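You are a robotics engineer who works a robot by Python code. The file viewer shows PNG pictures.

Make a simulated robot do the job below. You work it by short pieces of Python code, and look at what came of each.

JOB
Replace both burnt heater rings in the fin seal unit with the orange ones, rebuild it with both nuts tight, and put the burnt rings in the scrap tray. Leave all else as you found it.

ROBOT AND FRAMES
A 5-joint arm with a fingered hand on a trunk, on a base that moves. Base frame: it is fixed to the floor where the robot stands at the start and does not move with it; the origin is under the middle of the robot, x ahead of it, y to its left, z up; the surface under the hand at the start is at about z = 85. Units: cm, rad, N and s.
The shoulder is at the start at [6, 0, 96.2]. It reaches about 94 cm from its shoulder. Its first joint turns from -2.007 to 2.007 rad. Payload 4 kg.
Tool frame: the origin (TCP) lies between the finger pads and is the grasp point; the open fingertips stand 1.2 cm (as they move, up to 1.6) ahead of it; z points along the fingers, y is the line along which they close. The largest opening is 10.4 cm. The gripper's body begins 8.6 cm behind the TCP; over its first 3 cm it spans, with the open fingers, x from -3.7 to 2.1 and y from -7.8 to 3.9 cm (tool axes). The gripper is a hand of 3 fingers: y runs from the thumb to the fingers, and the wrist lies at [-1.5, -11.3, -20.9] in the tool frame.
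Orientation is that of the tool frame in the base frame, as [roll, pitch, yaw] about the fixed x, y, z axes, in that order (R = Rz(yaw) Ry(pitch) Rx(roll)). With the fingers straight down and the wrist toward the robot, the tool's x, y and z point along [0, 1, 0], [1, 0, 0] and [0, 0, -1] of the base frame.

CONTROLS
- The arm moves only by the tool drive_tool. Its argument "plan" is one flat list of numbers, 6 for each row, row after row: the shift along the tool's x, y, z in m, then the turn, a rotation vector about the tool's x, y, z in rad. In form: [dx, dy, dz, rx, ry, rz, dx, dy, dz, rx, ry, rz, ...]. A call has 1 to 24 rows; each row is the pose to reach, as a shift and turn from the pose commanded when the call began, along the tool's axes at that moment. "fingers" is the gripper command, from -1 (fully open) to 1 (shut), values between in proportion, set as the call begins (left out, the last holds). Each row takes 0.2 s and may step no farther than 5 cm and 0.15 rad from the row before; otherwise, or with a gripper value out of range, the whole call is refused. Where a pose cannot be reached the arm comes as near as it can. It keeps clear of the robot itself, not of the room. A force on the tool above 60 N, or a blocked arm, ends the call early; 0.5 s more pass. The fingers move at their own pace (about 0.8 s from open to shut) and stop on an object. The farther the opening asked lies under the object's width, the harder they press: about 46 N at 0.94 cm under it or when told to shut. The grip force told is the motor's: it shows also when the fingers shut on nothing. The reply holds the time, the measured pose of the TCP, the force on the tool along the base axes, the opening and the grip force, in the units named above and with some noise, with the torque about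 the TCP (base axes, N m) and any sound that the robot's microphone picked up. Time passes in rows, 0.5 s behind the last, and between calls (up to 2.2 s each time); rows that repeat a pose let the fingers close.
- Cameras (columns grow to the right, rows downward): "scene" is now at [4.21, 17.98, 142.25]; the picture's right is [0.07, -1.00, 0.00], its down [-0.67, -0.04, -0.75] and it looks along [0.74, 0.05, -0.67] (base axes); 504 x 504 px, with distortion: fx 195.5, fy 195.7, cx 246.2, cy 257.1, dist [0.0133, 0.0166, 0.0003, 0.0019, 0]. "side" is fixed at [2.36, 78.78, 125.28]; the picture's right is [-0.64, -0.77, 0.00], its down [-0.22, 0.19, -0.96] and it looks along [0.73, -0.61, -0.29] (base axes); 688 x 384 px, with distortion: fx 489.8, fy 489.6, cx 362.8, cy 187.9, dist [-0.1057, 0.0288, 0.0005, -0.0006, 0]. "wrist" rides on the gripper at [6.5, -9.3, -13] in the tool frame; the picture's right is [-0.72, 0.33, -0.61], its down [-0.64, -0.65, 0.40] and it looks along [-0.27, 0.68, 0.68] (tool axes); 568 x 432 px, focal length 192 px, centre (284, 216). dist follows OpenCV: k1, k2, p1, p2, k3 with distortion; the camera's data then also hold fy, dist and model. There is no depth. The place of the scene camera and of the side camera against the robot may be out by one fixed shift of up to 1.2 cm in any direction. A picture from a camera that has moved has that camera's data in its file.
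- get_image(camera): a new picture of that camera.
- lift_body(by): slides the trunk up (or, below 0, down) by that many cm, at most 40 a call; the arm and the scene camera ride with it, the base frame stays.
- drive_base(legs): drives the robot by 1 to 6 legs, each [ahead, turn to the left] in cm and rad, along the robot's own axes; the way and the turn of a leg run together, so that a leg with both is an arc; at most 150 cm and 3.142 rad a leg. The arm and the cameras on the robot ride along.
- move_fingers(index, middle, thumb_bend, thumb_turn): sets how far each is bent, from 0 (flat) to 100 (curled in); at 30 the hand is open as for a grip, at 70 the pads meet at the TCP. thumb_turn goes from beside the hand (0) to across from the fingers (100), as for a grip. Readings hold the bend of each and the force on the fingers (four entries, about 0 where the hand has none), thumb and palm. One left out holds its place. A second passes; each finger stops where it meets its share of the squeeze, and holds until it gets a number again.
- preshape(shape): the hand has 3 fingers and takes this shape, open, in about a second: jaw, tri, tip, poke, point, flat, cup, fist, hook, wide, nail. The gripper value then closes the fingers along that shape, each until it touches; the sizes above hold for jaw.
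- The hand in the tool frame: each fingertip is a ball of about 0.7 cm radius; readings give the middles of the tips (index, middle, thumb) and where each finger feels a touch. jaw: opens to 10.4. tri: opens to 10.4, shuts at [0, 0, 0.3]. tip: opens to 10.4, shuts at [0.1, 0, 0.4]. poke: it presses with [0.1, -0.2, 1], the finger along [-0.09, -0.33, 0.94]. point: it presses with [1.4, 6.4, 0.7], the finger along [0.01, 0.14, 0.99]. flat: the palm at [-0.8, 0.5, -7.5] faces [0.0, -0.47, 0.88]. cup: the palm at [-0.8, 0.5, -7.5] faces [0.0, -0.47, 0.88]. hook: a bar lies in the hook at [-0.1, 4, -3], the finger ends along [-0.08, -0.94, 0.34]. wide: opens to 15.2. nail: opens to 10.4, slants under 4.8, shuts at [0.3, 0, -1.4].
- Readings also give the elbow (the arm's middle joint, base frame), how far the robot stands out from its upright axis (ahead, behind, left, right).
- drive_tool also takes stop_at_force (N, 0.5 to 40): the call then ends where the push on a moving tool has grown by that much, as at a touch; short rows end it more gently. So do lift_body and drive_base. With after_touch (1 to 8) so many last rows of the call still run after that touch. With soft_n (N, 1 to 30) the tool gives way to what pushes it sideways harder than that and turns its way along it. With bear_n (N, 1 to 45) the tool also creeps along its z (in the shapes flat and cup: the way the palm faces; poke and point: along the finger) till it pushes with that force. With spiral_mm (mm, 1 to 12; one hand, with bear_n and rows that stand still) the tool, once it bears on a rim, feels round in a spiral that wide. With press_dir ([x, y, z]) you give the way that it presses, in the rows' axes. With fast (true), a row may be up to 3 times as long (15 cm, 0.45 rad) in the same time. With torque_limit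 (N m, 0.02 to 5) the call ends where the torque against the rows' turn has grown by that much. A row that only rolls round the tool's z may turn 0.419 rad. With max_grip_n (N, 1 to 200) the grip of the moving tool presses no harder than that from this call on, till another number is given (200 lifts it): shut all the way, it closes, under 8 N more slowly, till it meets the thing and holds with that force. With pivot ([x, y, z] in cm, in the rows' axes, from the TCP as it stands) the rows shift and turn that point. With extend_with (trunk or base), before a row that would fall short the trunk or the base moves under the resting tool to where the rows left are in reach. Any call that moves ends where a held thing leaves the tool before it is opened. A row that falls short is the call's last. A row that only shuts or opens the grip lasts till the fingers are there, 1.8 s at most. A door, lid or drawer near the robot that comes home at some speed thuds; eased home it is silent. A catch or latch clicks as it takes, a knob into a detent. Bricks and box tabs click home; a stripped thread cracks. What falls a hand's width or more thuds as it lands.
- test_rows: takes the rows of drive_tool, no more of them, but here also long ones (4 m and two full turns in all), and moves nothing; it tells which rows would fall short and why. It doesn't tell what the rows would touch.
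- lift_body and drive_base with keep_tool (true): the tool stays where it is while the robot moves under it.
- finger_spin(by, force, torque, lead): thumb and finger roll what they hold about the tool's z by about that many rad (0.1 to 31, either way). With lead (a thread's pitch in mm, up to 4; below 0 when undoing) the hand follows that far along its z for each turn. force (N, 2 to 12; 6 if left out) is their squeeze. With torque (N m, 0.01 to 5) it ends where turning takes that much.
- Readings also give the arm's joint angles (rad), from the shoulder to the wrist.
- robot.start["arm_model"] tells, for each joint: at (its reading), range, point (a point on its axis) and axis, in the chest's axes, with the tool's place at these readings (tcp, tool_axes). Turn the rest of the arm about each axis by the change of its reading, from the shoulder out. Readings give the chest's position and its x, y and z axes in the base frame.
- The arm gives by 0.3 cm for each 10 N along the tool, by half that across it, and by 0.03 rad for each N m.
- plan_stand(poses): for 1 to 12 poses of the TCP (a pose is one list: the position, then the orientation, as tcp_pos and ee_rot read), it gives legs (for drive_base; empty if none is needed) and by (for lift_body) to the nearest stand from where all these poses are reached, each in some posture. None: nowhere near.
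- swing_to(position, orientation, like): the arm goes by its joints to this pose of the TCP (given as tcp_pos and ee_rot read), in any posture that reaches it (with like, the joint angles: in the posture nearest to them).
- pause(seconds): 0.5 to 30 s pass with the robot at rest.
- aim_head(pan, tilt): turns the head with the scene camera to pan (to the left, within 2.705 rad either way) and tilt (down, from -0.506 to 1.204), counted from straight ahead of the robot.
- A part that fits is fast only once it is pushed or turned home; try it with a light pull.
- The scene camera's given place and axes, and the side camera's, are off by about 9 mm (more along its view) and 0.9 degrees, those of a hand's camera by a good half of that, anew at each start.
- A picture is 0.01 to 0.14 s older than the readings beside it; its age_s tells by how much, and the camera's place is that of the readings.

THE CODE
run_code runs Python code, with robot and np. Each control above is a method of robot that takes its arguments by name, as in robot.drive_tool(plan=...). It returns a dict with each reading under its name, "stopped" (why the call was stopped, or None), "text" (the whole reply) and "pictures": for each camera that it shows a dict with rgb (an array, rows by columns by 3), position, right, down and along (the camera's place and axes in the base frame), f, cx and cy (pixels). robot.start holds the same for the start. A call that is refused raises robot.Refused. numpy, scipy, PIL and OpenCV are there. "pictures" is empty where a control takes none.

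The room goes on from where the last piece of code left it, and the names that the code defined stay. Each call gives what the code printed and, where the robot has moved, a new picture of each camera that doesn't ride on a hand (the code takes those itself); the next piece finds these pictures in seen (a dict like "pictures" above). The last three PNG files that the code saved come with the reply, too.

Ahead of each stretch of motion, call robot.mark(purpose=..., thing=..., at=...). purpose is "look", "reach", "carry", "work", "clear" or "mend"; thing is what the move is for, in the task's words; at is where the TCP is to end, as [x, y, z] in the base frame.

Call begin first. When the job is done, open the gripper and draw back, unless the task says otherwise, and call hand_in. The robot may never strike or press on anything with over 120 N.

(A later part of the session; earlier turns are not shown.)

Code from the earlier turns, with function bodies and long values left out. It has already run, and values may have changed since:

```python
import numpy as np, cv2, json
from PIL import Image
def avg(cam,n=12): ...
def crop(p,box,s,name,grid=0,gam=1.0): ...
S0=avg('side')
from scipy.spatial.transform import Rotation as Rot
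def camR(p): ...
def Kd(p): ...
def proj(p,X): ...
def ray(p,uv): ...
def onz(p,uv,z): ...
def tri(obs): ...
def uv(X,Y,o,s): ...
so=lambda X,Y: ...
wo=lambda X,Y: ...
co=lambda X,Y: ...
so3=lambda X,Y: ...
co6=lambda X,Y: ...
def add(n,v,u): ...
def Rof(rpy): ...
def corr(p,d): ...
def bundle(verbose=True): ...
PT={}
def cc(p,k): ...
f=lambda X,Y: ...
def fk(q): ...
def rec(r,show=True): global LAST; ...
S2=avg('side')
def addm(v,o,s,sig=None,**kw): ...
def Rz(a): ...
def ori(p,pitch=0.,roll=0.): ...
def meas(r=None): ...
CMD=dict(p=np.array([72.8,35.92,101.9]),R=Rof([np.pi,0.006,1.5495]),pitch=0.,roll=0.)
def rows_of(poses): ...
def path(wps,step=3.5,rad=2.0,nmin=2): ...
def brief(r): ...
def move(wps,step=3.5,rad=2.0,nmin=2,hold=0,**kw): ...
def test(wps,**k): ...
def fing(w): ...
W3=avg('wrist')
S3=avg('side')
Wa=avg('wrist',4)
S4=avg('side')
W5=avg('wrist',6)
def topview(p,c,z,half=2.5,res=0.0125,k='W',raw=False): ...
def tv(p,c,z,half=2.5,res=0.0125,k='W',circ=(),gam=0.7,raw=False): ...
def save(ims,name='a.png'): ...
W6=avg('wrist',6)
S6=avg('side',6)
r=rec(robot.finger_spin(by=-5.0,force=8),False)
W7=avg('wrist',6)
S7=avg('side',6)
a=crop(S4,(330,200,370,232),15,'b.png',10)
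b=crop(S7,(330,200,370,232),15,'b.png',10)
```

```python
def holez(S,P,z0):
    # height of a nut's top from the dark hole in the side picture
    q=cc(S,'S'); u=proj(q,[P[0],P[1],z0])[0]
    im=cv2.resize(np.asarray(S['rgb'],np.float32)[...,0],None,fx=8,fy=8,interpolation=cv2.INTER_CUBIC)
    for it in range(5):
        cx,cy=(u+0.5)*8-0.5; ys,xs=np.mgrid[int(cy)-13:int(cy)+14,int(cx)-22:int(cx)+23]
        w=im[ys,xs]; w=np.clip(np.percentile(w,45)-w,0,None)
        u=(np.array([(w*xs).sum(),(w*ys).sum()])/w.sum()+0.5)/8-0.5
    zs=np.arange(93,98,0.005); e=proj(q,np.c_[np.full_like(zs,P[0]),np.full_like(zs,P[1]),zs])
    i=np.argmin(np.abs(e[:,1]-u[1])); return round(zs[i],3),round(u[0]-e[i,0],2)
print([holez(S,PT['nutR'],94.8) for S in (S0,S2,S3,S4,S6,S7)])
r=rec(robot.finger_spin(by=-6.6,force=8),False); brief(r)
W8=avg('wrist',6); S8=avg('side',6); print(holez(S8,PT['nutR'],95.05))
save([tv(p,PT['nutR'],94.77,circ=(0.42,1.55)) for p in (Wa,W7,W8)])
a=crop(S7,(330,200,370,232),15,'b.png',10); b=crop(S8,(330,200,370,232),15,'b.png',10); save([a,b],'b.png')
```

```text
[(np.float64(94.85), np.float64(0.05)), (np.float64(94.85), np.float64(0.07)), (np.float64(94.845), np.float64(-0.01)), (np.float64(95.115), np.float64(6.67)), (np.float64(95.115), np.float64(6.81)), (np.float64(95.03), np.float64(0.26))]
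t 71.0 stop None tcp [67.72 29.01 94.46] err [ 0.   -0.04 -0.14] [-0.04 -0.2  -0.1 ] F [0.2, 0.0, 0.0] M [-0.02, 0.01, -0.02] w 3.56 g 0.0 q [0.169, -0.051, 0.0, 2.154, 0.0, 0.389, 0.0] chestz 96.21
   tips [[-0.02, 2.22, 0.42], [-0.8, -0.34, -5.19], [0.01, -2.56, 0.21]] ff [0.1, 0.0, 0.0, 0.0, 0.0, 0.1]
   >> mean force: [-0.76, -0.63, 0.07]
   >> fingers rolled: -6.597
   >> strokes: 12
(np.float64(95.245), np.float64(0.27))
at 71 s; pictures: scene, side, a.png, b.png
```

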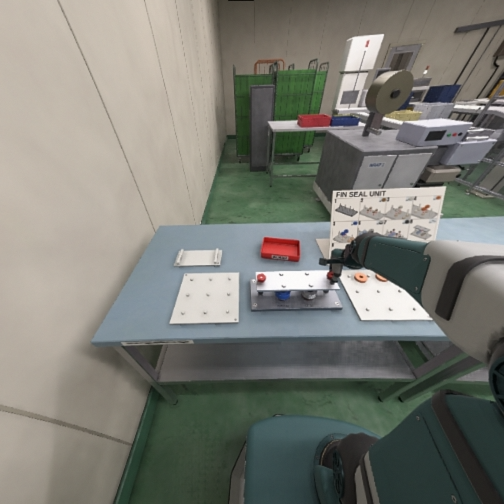

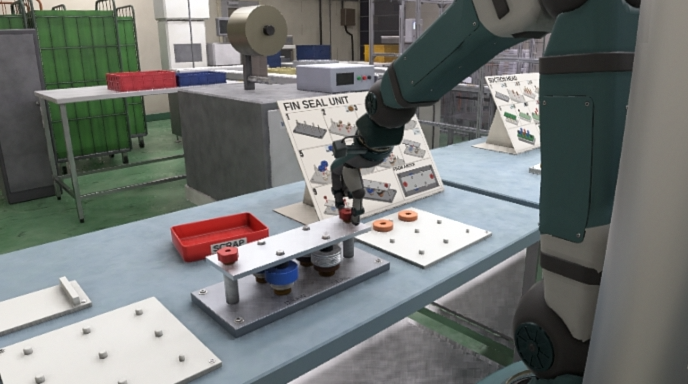

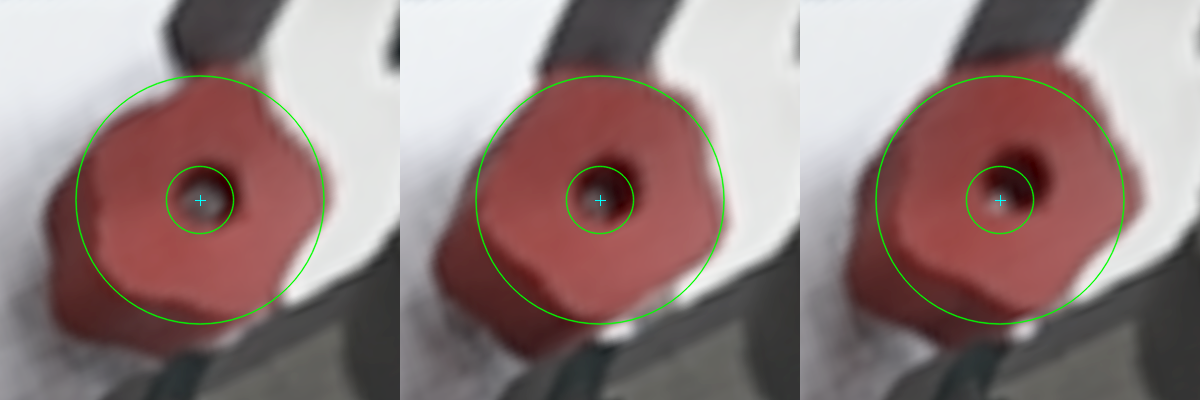

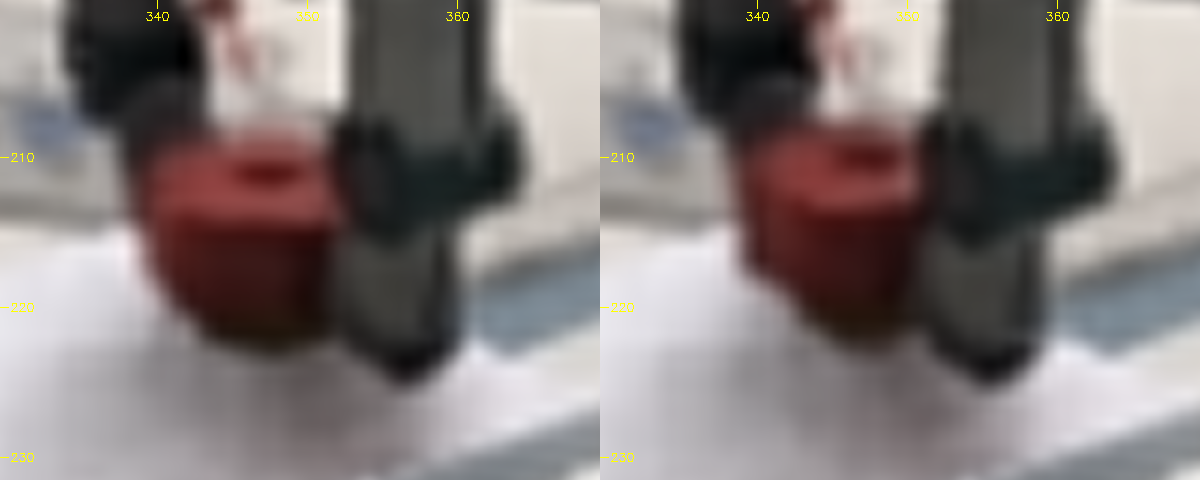

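```python
def nutlook(P,z,show=True):
    W=avg('wrist',6); S=avg('side',6); hz=holez(S,P,z); print('nut top',hz)
    u=proj(cc(S,'S'),[P[0],P[1],z])[0].astype(int)
    b=crop(S,(u[0]-20,u[1]-14,u[0]+20,u[1]+26),10,'b.png',10)
    return np.hstack([tv(W,P,z,circ=(0.42,1.55)),b]),W,S,hz[0]
r=move([[67.72,29.05,95.15]],nmin=1,step=5)
r=rec(robot.finger_spin(by=-6.6,force=8),False); brief(r)
im,W9,S9,hz=nutlook(PT['nutR'],95.4); save([im])
```

```text
t 71.7 stop None tcp [67.7  29.02 95.02] err [-0.02 -0.03 -0.13] [-0.04 -0.2  -0.1 ] F [0.8, -0.6, -0.2] M [0.02, 0.02, -0.01] w 3.73 g 0.1 q [0.169, -0.056, 0.0, 2.145, 0.0, 0.403, 0.0] chestz 96.21
   tips [[-0.02, 2.57, 0.37], [-0.92, -0.34, -4.71], [0.01, -2.56, 0.21]] ff [0.1, 0.1, 0.1, 0.0, 0.0, 0.0]
   >> joints allow a turn about the tool's z of: [0.0, 0.0]
t 96.8 stop None tcp [67.64 29.03 95.1 ] err [-0.08 -0.02 -0.05] [-0.04 -0.2  -0.1 ] F [0.2, -0.1, -0.8] M [0.02, 0.02, -0.01] w 3.67 g 0.0 q [0.169, -0.058, 0.0, 2.143, 0.0, 0.405, -0.002] chestz 96.21
   tips [[0.15, 2.2, 0.43], [-0.91, -0.35, -5.14], [-0.08, -2.57, 0.25]] ff [0.1, 0.0, 0.1, 0.1, 0.0, 0.1]
   >> mean force: [0.43, -0.17, 0.07]
   >> fingers rolled: -6.58
   >> strokes: 11
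nut top (np.float64(95.355), np.float64(0.5))
at 97 s; pictures: scene, side, b.png, a.png
```

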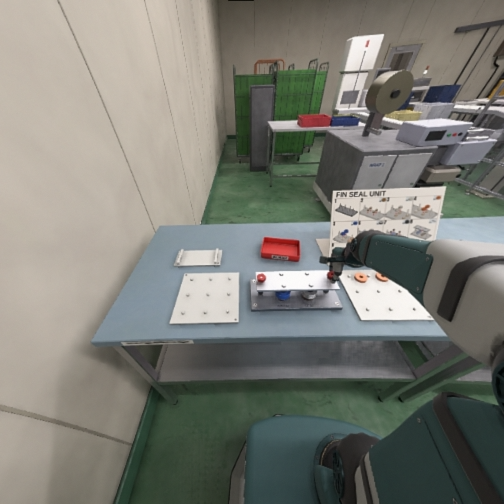

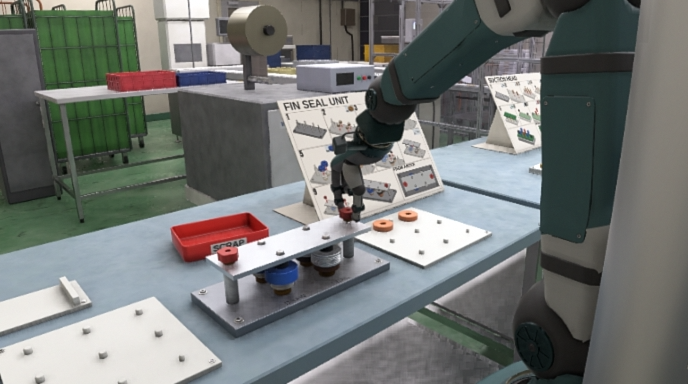

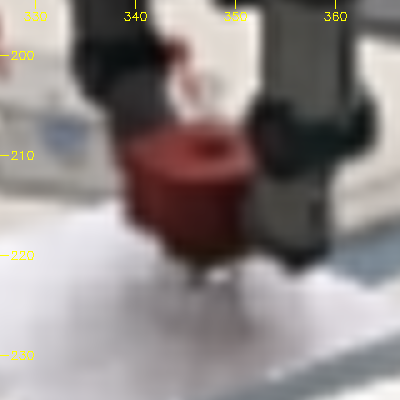

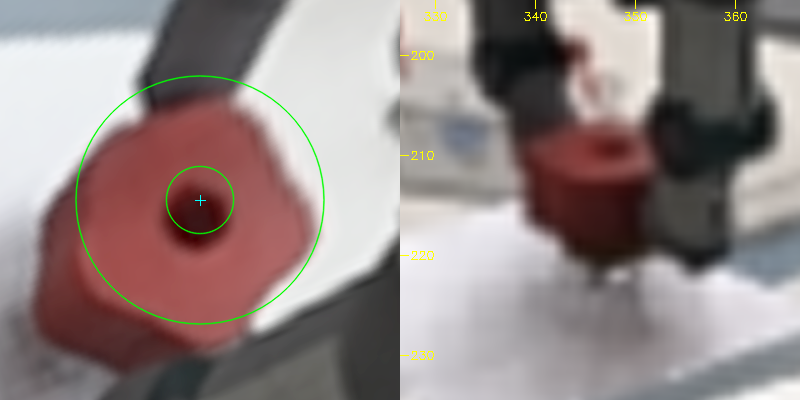

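```python
robot.mark(purpose='carry',thing='right nut',at=[61.9,21.5,88])
r=move([CMD['p']],nmin=1,step=5,fingers=1,max_grip_n=10)
r=move([CMD['p']+[0,0,2.2]],step=0.6,stop_at_force=5)
im,W10,S10,hz=nutlook(PT['nutR'],97.5); crop(W10,(210,190,350,330),6,'a.png',10); crop(S10,(310,170,390,250),10,'b.png',10)
```

```text
t 98.5 stop None tcp [67.63 29.03 95.11] err [-0.09 -0.02 -0.04] [-0.04 -0.2  -0.1 ] F [-0.4, -0.7, 1.2] M [0.0, 0.02, 0.0] w 2.52 g 10.3 q [0.169, -0.058, 0.0, 2.143, 0.0, 0.405, -0.002] chestz 96.21
   tips [[0.08, 1.77, 0.41], [-0.84, -0.32, -5.47], [0.0, -2.13, 0.26]] ff [8.2, 0.0, 0.1, 0.0, 8.7, 0.1]
   >> mean force: [-0.2, 0.01, 0.2]
   >> touch: [[0.01, 1.28, 0.4], -, [-0.07, -1.65, 0.25]]
   >> joints allow a turn about the tool's z of: [0.0, 0.0]
t 99.9 stop None tcp [67.65 28.98 97.41] err [-0.07 -0.07  0.06] [-0.04 -0.2  -0.1 ] F [0.0, 0.1, -0.4] M [0.03, 0.04, -0.01] w 2.52 g 9.7 q [0.169, -0.084, 0.0, 2.107, 0.0, 0.469, 0.0] chestz 96.21
   tips [[0.08, 1.77, 0.41], [-0.87, -0.2, -5.93], [0.0, -2.13, 0.26]] ff [8.4, 0.0, 0.1, 0.1, 8.4, 0.0]
   >> touch: [[0.02, 1.34, 0.37], -, [-0.02, -1.66, 0.31]]
   >> joints allow a turn about the tool's z of: [0.0, 0.0]
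nut top (np.float64(97.555), np.float64(7.36))
at 100 s; pictures: scene, side, a.png, b.png
```

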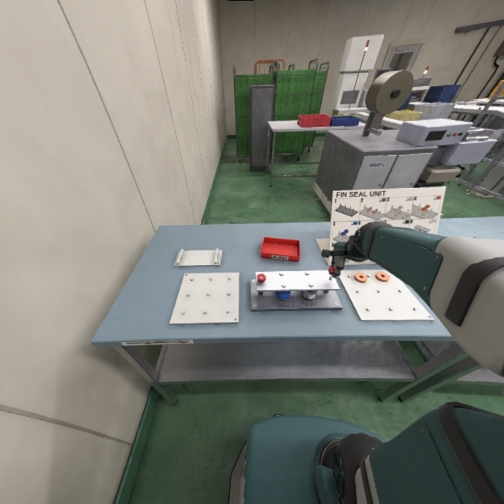

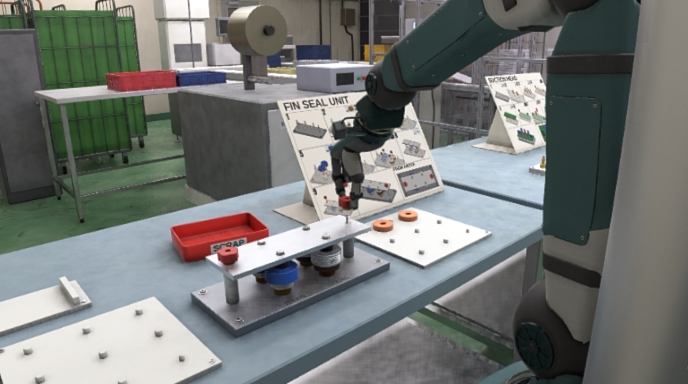

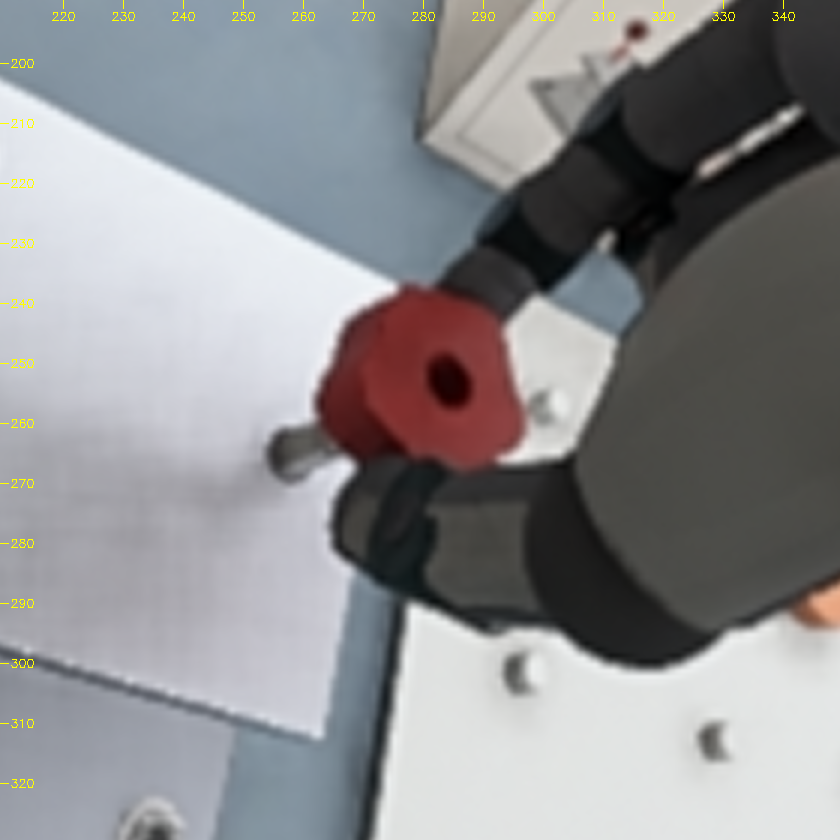

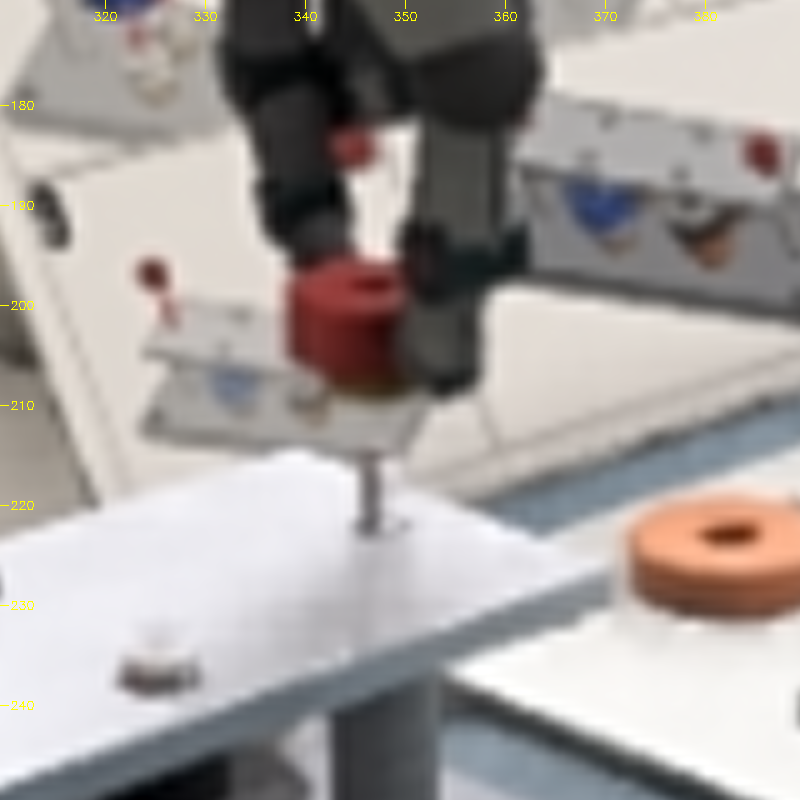

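```python
r10=LAST; CM10=dict(CMD)
pkR=np.array([71.7,19.2,87.25])
robot.mark(purpose='carry',thing='right nut',at=pkR.tolist())
r=move([[70.5,22,97.3],[71.7,19.2,92],pkR],step=3.0,rad=3)
W11=avg('wrist',6); S11=avg('side',6); crop(W11,(190,170,370,340),5,'a.png',10); crop(S11,(330,180,420,250),10,'b.png',10)
```

```text
t 101.8 stop None tcp [71.72 19.08 87.37] err [ 0.02 -0.12  0.12] [-0.25 -0.01  0.  ] F [0.3, -0.1, 1.9] M [-0.03, -0.01, 0.0] w 2.52 g 10.5 q [0.344, 0.229, 0.0, 2.047, 0.0, 0.22, -0.005] chestz 96.22
   tips [[0.08, 1.77, 0.41], [-0.87, -0.2, -5.93], [0.0, -2.13, 0.26]] ff [8.2, 0.0, 0.1, 0.1, 8.7, 0.0]
   >> touch: [[-0.01, 1.33, 0.42], -, [0.01, -1.57, 0.27]]
   >> joints allow a turn about the tool's z of: [0.0, 0.0]
at 102 s; pictures: scene, side, a.png, b.png
```

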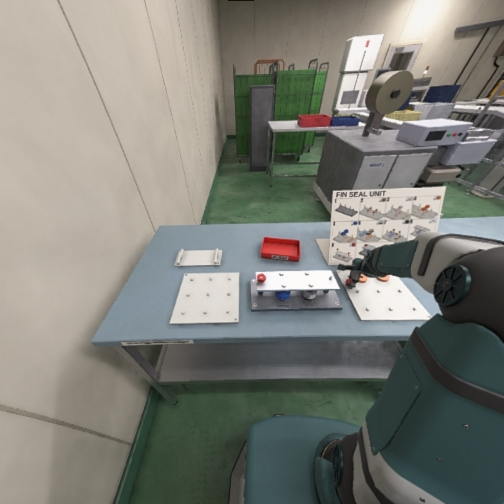

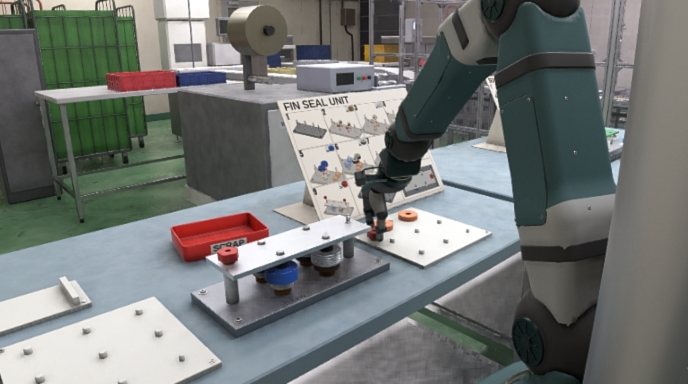

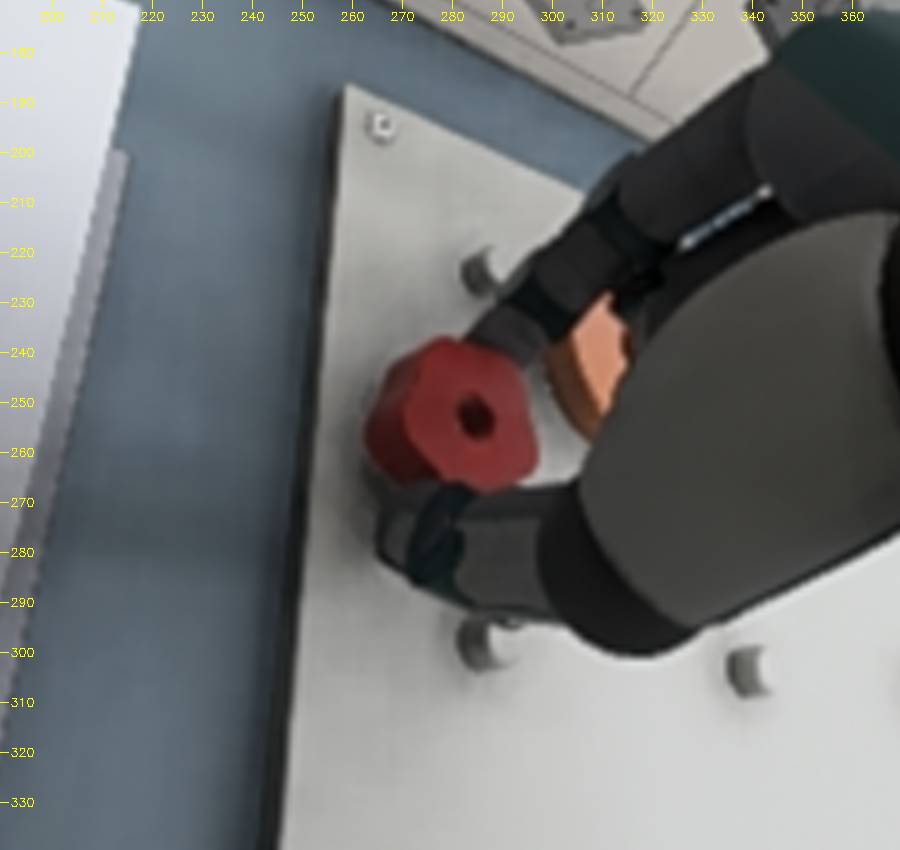

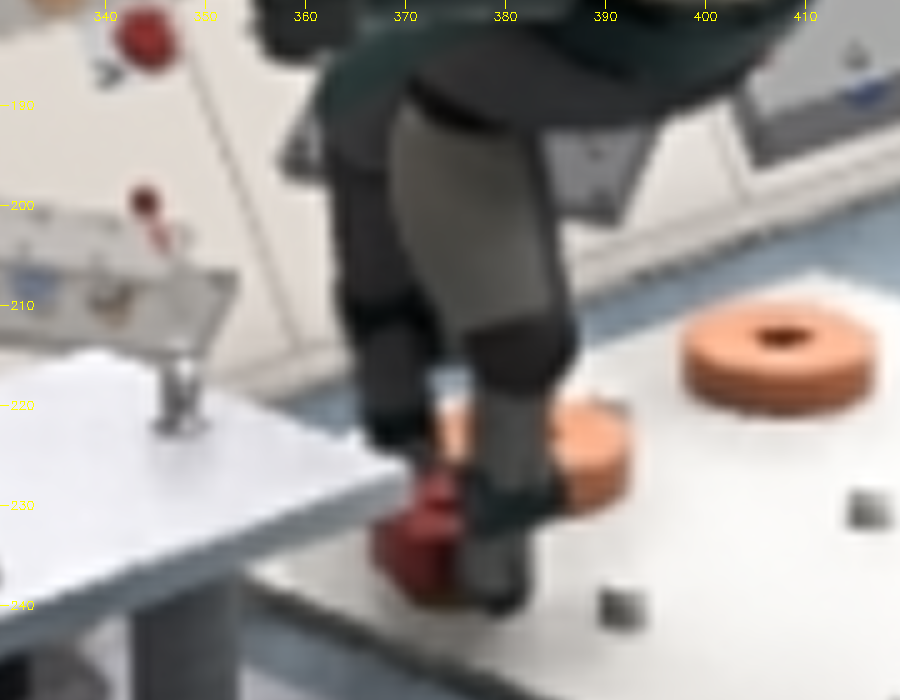

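```python
def move(wps,step=3.5,rad=2.0,nmin=2,hold=0,wait=0,**kw):
    Q=path(wps,step,rad,nmin); Q0=np.r_[CMD['p'],CMD['pitch'],CMD['roll']]
    Q=np.vstack([Q0[None]]*wait+[Q]+[Q[-1:]]*hold)
    poses=[(q[:3],ori(q[:3],q[3],q[4])) for q in Q]
    for i in range(wait): poses[i]=(CMD['p'],CMD['R'])
    r=rec(robot.drive_tool(plan=rows_of(poses),**kw),False)
    CMD.update(p=poses[-1][0].copy(),R=poses[-1][1],pitch=Q[-1,3],roll=Q[-1,4]); brief(r)
    return r
def brief(r):
    p,R=meas(r); e=Rot.from_matrix(R@CMD['R'].T).as_rotvec()
    print('t',r['t'],'stop',r['stopped'],'tcp',p,'err',(p-CMD['p']).round(2),np.degrees(e).round(2),'F',r['force'],'M',r['wrist_torque'],'w',r['gripper_width'],'g',r['grasp_force'],'q',r['joint angles'],'chestz',r['chest position'][2])
    print('   tips',r['fingertips'],'ff',r['finger forces'])
    known=('t:','tcp_pos','ee_rot','force:','wrist_torque','gripper_width','grasp_force','shape','bend','finger forces','fingertips','joint angles','elbow','trunk','robot x','stands','chest','head pan','joints allow')
    for l in r['text'].split('\n'):
        if not l.startswith(known): print('   >>',l)
nL=np.array([66.3,52.6,94.85])
robot.mark(purpose='reach',thing='left nut',at=nL.tolist())
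r=move([[71.7,19.2,98.5],[66.3,52.6,98.8],nL],step=3.8,rad=3,wait=1,fingers=fing(4.2))
im,W12,S12,hz=nutlook(PT['nutL'],94.8); save([im]); crop(W12,(150,150,400,400),4,'b.png',10); crop(S12,(330,180,420,250),10,'c.png',10)
```

```text
t 105.9 stop None tcp [66.19 52.46 94.91] err [-0.11 -0.14  0.06] [ 0.16 -0.28 -0.14] F [-0.6, 0.5, 0.9] M [0.01, 0.0, 0.04] w 4.33 g 0.0 q [-0.344, -0.028, 0.0, 2.121, 0.0, 0.4, 0.0] chestz 96.21
   tips [[0.01, 2.77, 0.37], [-0.85, -0.37, -4.67], [-0.01, -2.94, 0.31]] ff [0.1, 0.0, 0.0, 0.0, 0.1, 0.0]
nut top (np.float64(94.81), np.float64(-0.35))
at 106 s; pictures: scene, side, a.png, b.png, c.png
```

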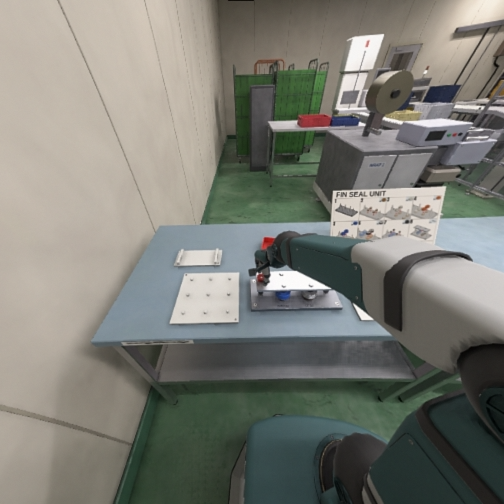

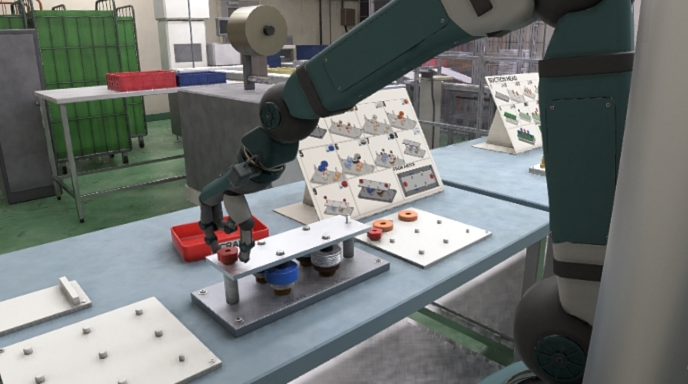

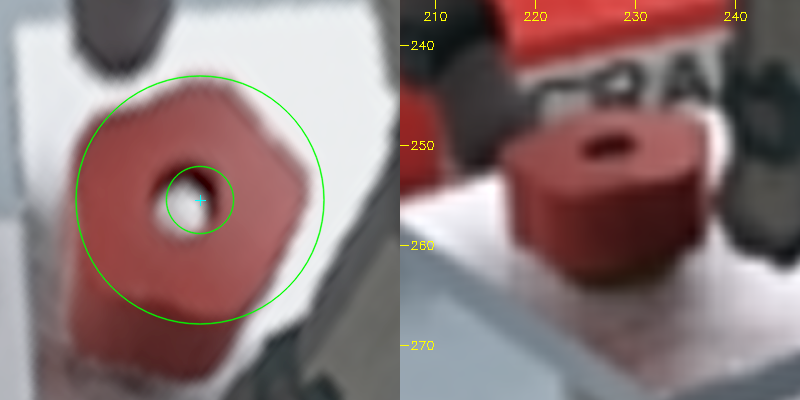

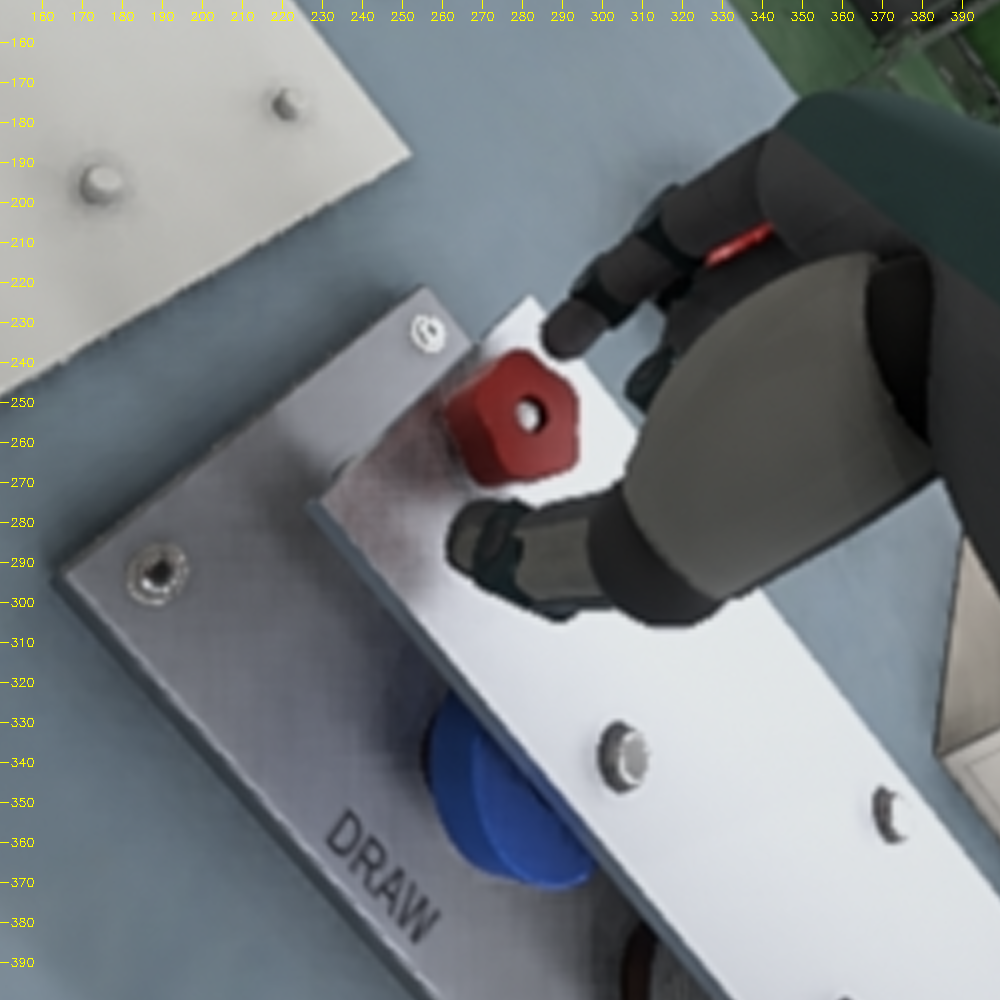

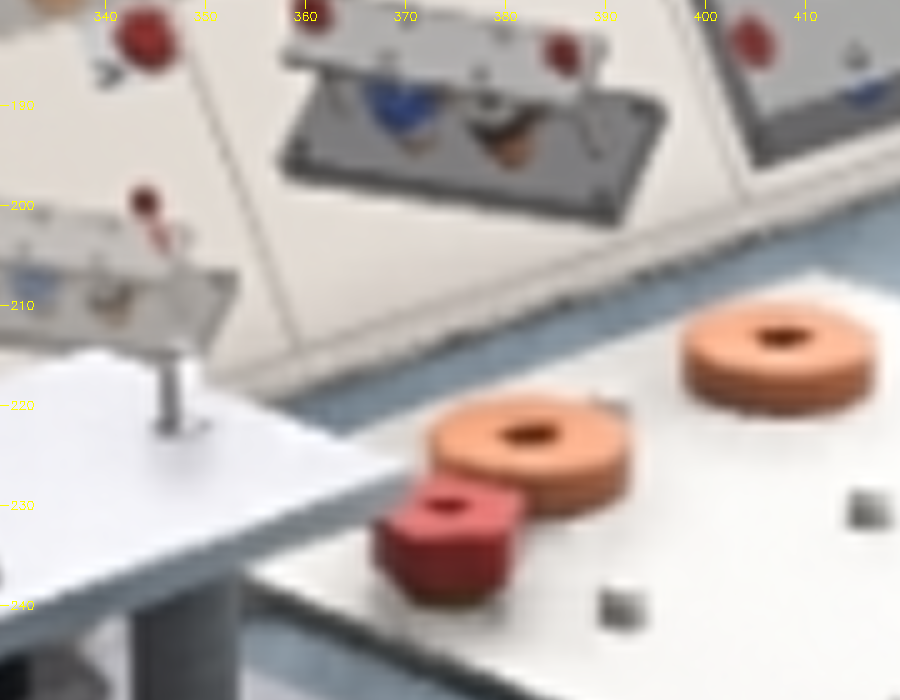

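```python
robot.mark(purpose='work',thing='left nut',at=[66.25,52.7,95.15])
r=rec(robot.finger_spin(by=-6.6,force=10),False); brief(r)
im1,W,S,hz=nutlook(PT['nutL'],95.0)
if hz>94.93:
    r=move([[66.3,52.75,95.15]],nmin=1,step=5)
    r=rec(robot.finger_spin(by=-6.6,force=8),False); brief(r)
im2,W,S,hz=nutlook(PT['nutL'],95.2); save([im1,im2])
```

```text
t 132.8 stop None tcp [66.22 52.49 94.93] err [-0.08 -0.11  0.08] [ 0.16 -0.28 -0.14] F [-0.6, -0.2, -0.3] M [0.03, 0.0, -0.01] w 3.38 g 0.1 q [-0.346, -0.026, 0.0, 2.119, 0.0, 0.401, 0.0] chestz 96.21
   tips [[0.13, 2.35, 0.38], [-0.87, -0.33, -5.18], [-0.08, -2.6, 0.27]] ff [0.0, 0.0, 0.0, 0.0, 0.0, 0.0]
   >> mean force: [1.02, -0.56, 0.13]
   >> fingers rolled: -6.65
   >> strokes: 12
nut top (np.float64(94.98), np.float64(-0.21))
t 133.5 stop None tcp [66.17 52.66 95.25] err [-0.13 -0.09  0.1 ] [ 0.14 -0.05 -0.2 ] F [-0.4, 0.0, 0.7] M [0.05, 0.04, 0.0] w 3.28 g 0.1 q [-0.347, -0.028, 0.0, 2.112, 0.0, 0.408, 0.002] chestz 96.21
   tips [[0.0, 2.4, 0.44], [-0.87, -0.33, -4.85], [-0.06, -2.53, 0.3]] ff [0.0, 0.1, 0.1, 0.1, 0.1, 0.0]
t 158.3 stop None tcp [66.24 52.66 95.16] err [-0.06 -0.09  0.01] [ 0.01 -0.21  0.03] F [0.0, 0.7, 0.5] M [0.03, -0.02, 0.0] w 3.39 g 0.0 q [-0.349, -0.026, 0.0, 2.11, 0.0, 0.408, -0.003] chestz 96.21
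   tips [[0.14, 2.31, 0.31], [-0.93, -0.27, -5.19], [-0.1, -2.62, 0.24]] ff [0.1, 0.0, 0.0, 0.0, 0.0, 0.1]
   >> mean force: [-0.79, -0.14, 0.08]
   >> fingers rolled: -6.562
   >> strokes: 11
nut top (np.float64(95.145), np.float64(-0.1))
at 158 s; pictures: scene, side, b.png, a.png
```

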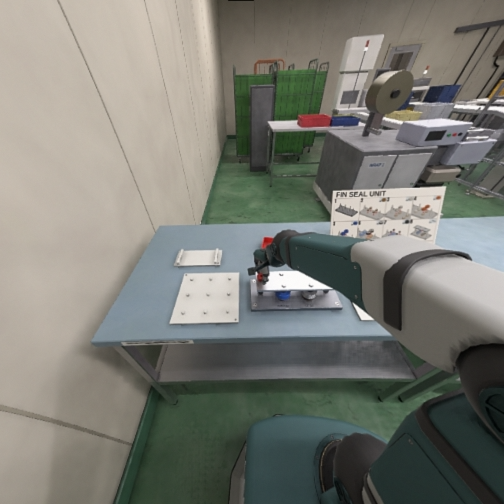

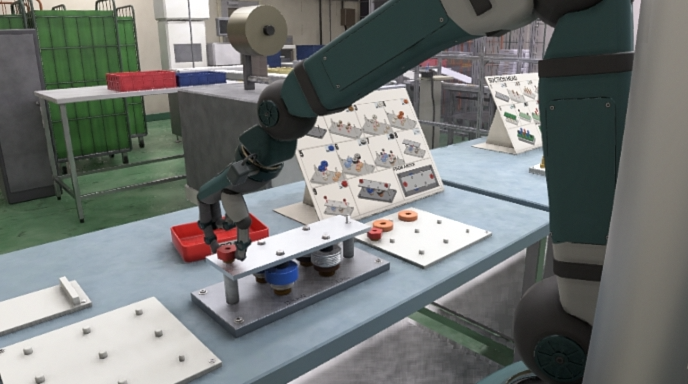

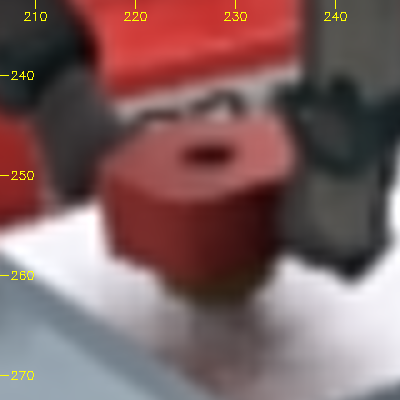

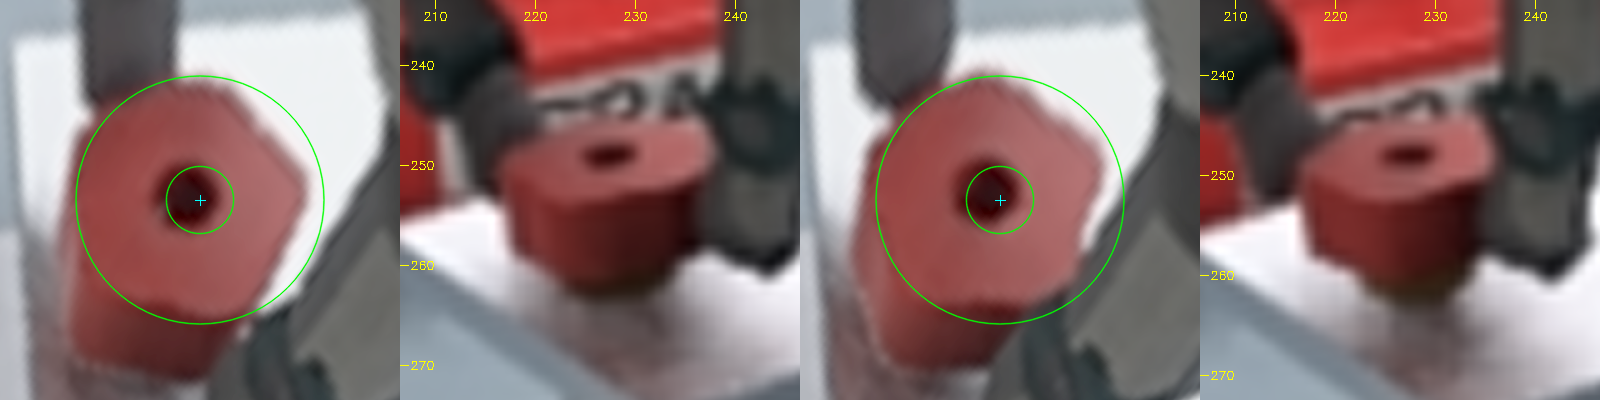

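```python
r=rec(robot.finger_spin(by=-6.6,force=8),False); brief(r)
im1,W,S,hz=nutlook(PT['nutL'],95.3)
robot.mark(purpose='carry',thing='left nut',at=[68.8,62.3,87.3])
r=move([CMD['p']],nmin=1,step=5,fingers=1,max_grip_n=10)
r=move([CMD['p']+[0,0,2.2]],step=0.6,stop_at_force=5)
W13=avg('wrist',6); S13=avg('side',6); CM13=dict(CMD); r13=r
save([im1]); crop(W13,(210,190,350,330),6,'c.png',10); crop(S13,(190,205,270,285),10,'b.png',10)
```

```text
t 183.0 stop None tcp [66.22 52.61 95.16] err [-0.08 -0.14  0.01] [ 0.01 -0.21  0.03] F [-0.5, 0.4, -0.4] M [-0.02, 0.01, 0.04] w 3.18 g 0.1 q [-0.349, -0.026, 0.0, 2.112, 0.0, 0.407, -0.003] chestz 96.21
   tips [[-0.08, 2.28, 0.46], [-0.82, -0.4, -5.08], [-0.1, -2.48, 0.36]] ff [0.1, 0.0, 0.0, 0.1, 0.0, 0.0]
   >> mean force: [-0.48, 0.16, 0.2]
   >> fingers rolled: -6.615
   >> strokes: 11
nut top (np.float64(95.31), np.float64(-0.31))
t 184.3 stop None tcp [66.25 52.65 95.15] err [-0.05 -0.1   0.  ] [ 0.01 -0.21  0.03] F [-0.2, -0.6, 0.6] M [0.03, -0.01, 0.03] w 2.37 g 9.9 q [-0.347, -0.028, 0.0, 2.112, 0.0, 0.407, -0.003] chestz 96.21
   tips [[0.18, 1.83, 0.2], [-0.93, -0.37, -5.37], [-0.03, -2.09, 0.23]] ff [9.8, 0.1, 0.0, 0.1, 10.4, 0.0]
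   >> mean force: [-0.51, -0.45, -0.08]
   >> touch: [[0.1, 1.35, 0.39], -, [-0.05, -1.58, 0.33]]
t 185.8 stop None tcp [66.27 52.61 97.36] err [-0.03 -0.14  0.01] [-0.11 -0.2  -0.02] F [0.9, 0.6, -1.4] M [0.02, 0.03, 0.0] w 2.41 g 9.9 q [-0.347, -0.052, 0.0, 2.07, 0.0, 0.473, -0.005] chestz 96.21
   tips [[0.18, 1.83, 0.2], [-0.87, -0.31, -5.76], [-0.03, -2.09, 0.23]] ff [10.2, 0.0, 0.0, 0.0, 10.2, 0.0]
   >> touch: [[0.18, 1.37, 0.42], -, [-0.01, -1.52, 0.29]]
at 186 s; pictures: scene, side, a.png, c.png, b.png
```

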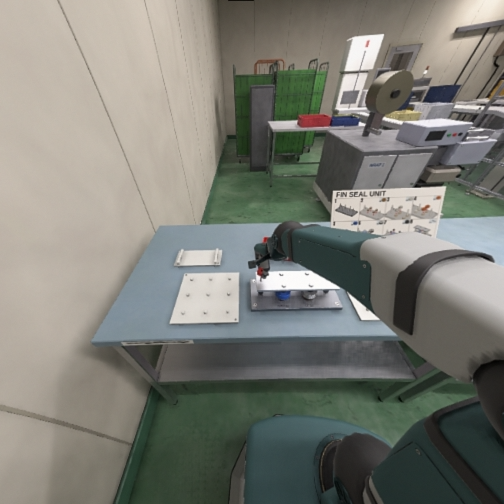

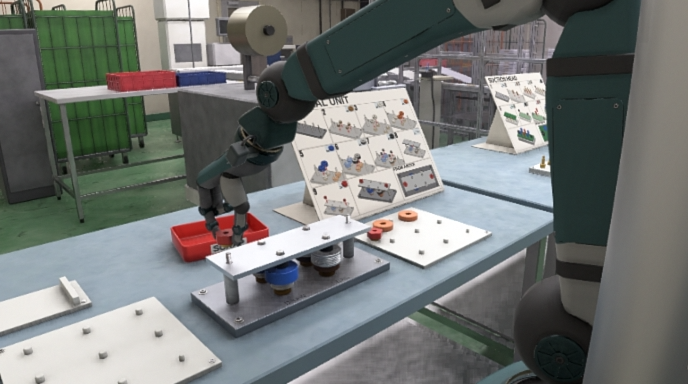

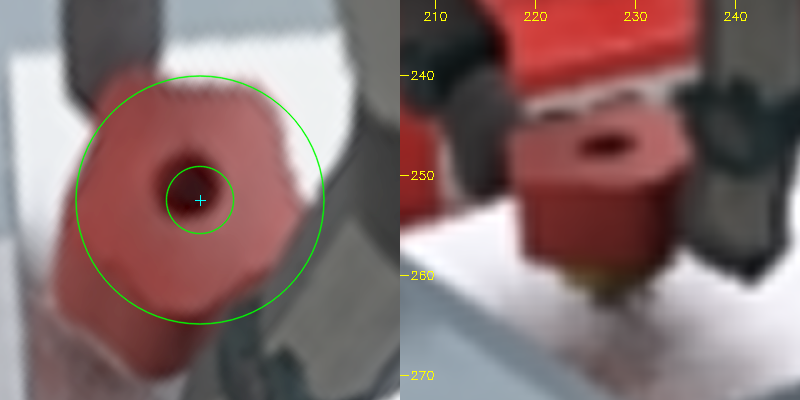

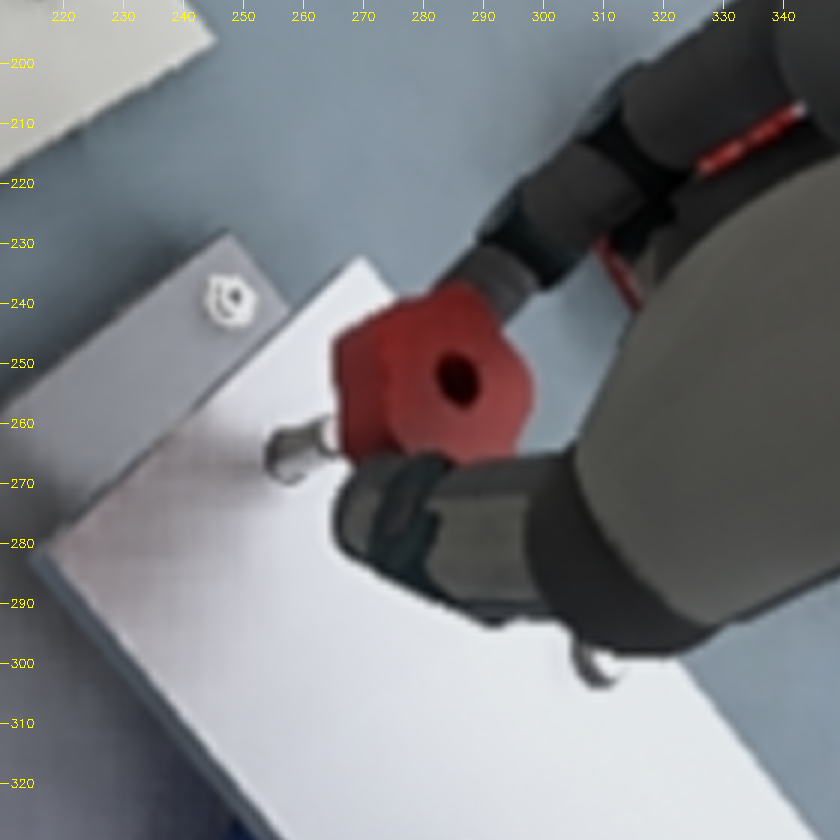

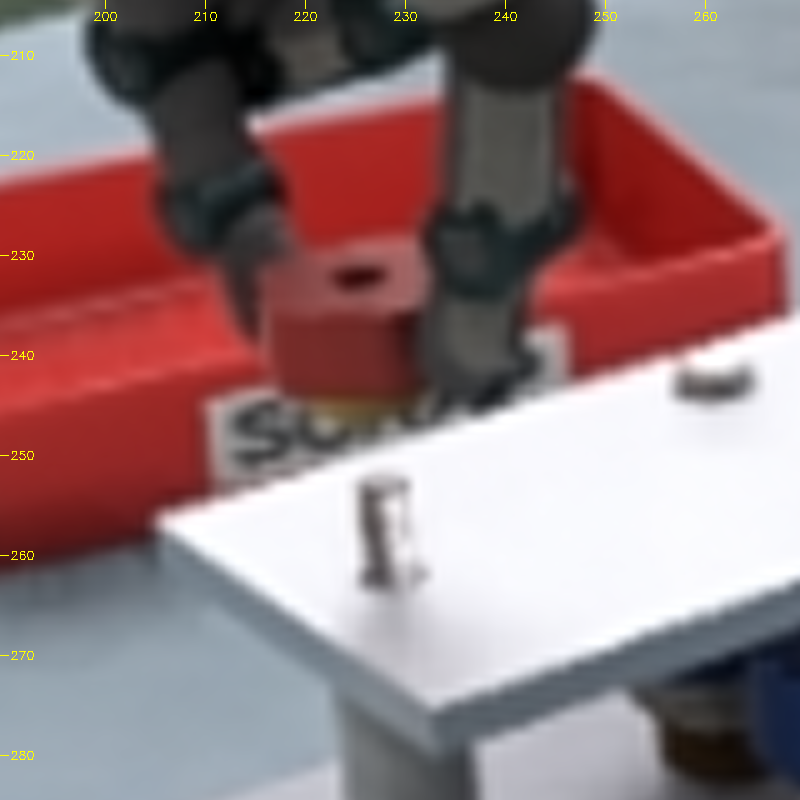

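```python
pkL=np.array([68.8,63.2,87.28])
robot.mark(purpose='carry',thing='left nut',at=pkL.tolist())
r=move([[68.2,61,97.3],[68.8,63.2,92],pkL],step=3.0,rad=3)
W14=avg('wrist',6)
crop(W14,(190,170,370,340),5,'a.png',10)
```

```text
t 187.8 stop None tcp [68.52 63.   87.31] err [-0.28 -0.2   0.03] [-0.06 -0.14  0.09] F [0.4, 0.1, 0.5] M [0.01, 0.0, 0.03] w 2.41 g 10.1 q [-0.517, 0.265, 0.0, 1.997, 0.0, 0.232, -0.005] chestz 96.22
   tips [[0.18, 1.83, 0.2], [-0.94, -0.25, -5.92], [0.01, -1.9, 0.31]] ff [10.3, 0.0, 0.0, 0.1, 10.2, 0.1]
   >> touch: [[0.15, 1.44, 0.44], -, [0.02, -1.49, 0.34]]
at 188 s; pictures: scene, side, a.png
```

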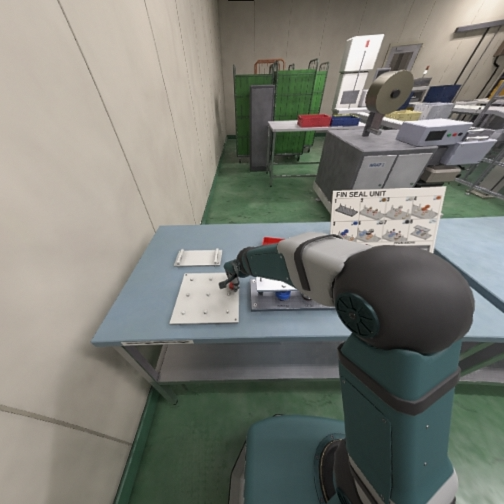

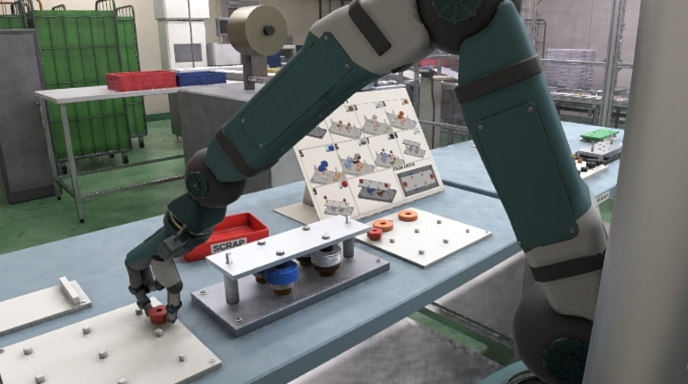

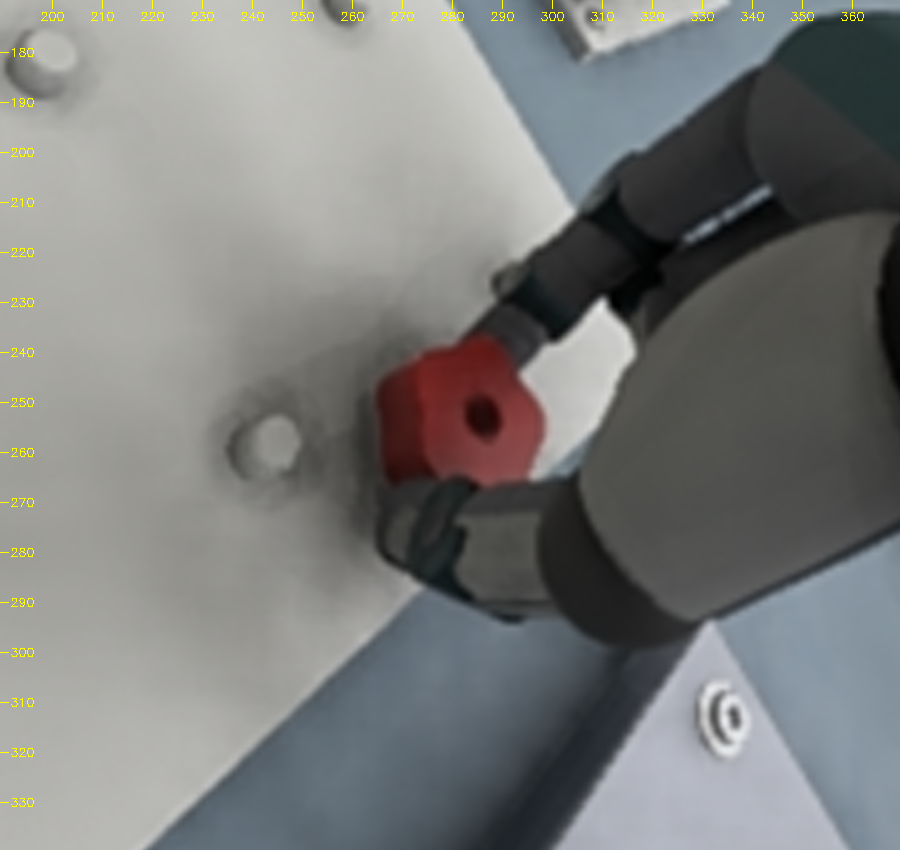

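```python
r14=LAST
PC=np.mean([PT[n] for n in ('pBL','pFL','pFR','pBR')],0); print(PC)
robot.mark(purpose='reach',thing='top plate',at=[66.95,40.9,92.9])
r=move([[68.8,63.2,98],[67.0,40.95,98.5],[67.0,40.95,96]],step=3.8,rad=3,wait=1,fingers=fing(4.2))
r=rec(robot.preshape(shape='jaw'),False); brief(r)
W15=avg('wrist'); S15=avg('side'); r15=r
crop(W15,(60,100,420,432),3.5,'a.png',10); crop(S15,(190,170,400,300),6,'b.png',10)
print(np.degrees(np.arctan2(CMD['R'][1,1],CMD['R'][0,1])), r['ee_rot'])
```

```text
[66.91755821 40.82758283 92.87867606]
t 191.3 stop None tcp [66.8  40.83 95.97] err [-0.2  -0.12 -0.03] [-0.22 -0.11  0.2 ] F [0.5, -0.3, 0.2] M [0.03, 0.02, 0.0] w 4.2 g 0.1 q [-0.093, -0.098, 0.0, 2.157, 0.0, 0.435, -0.005] chestz 96.21
   tips [[0.0, 2.8, 0.39], [-0.86, -0.39, -4.68], [0.01, -2.92, 0.3]] ff [0.0, 0.0, 0.0, 0.1, 0.0, 0.0]
t 192.2 stop None tcp [66.9  40.9  96.12] err [-0.1  -0.05  0.12] [-0.22 -0.11  0.2 ] F [-0.1, 0.2, -0.2] M [0.0, 0.02, 0.0] w 9.85 g 0.1 q [-0.093, -0.098, 0.0, 2.157, 0.0, 0.436, -0.005] chestz 96.21
   tips [[0.5, 5.74, 0.23], [-1.16, 5.4, 0.4], [0.03, -5.91, 0.18]] ff [0.1, 0.1, 0.1, 0.0, 0.1, 0.1]
4.628861292839926 [3.14, 0.004, 1.655]
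at 192 s; pictures: scene, side, a.png, b.png
```

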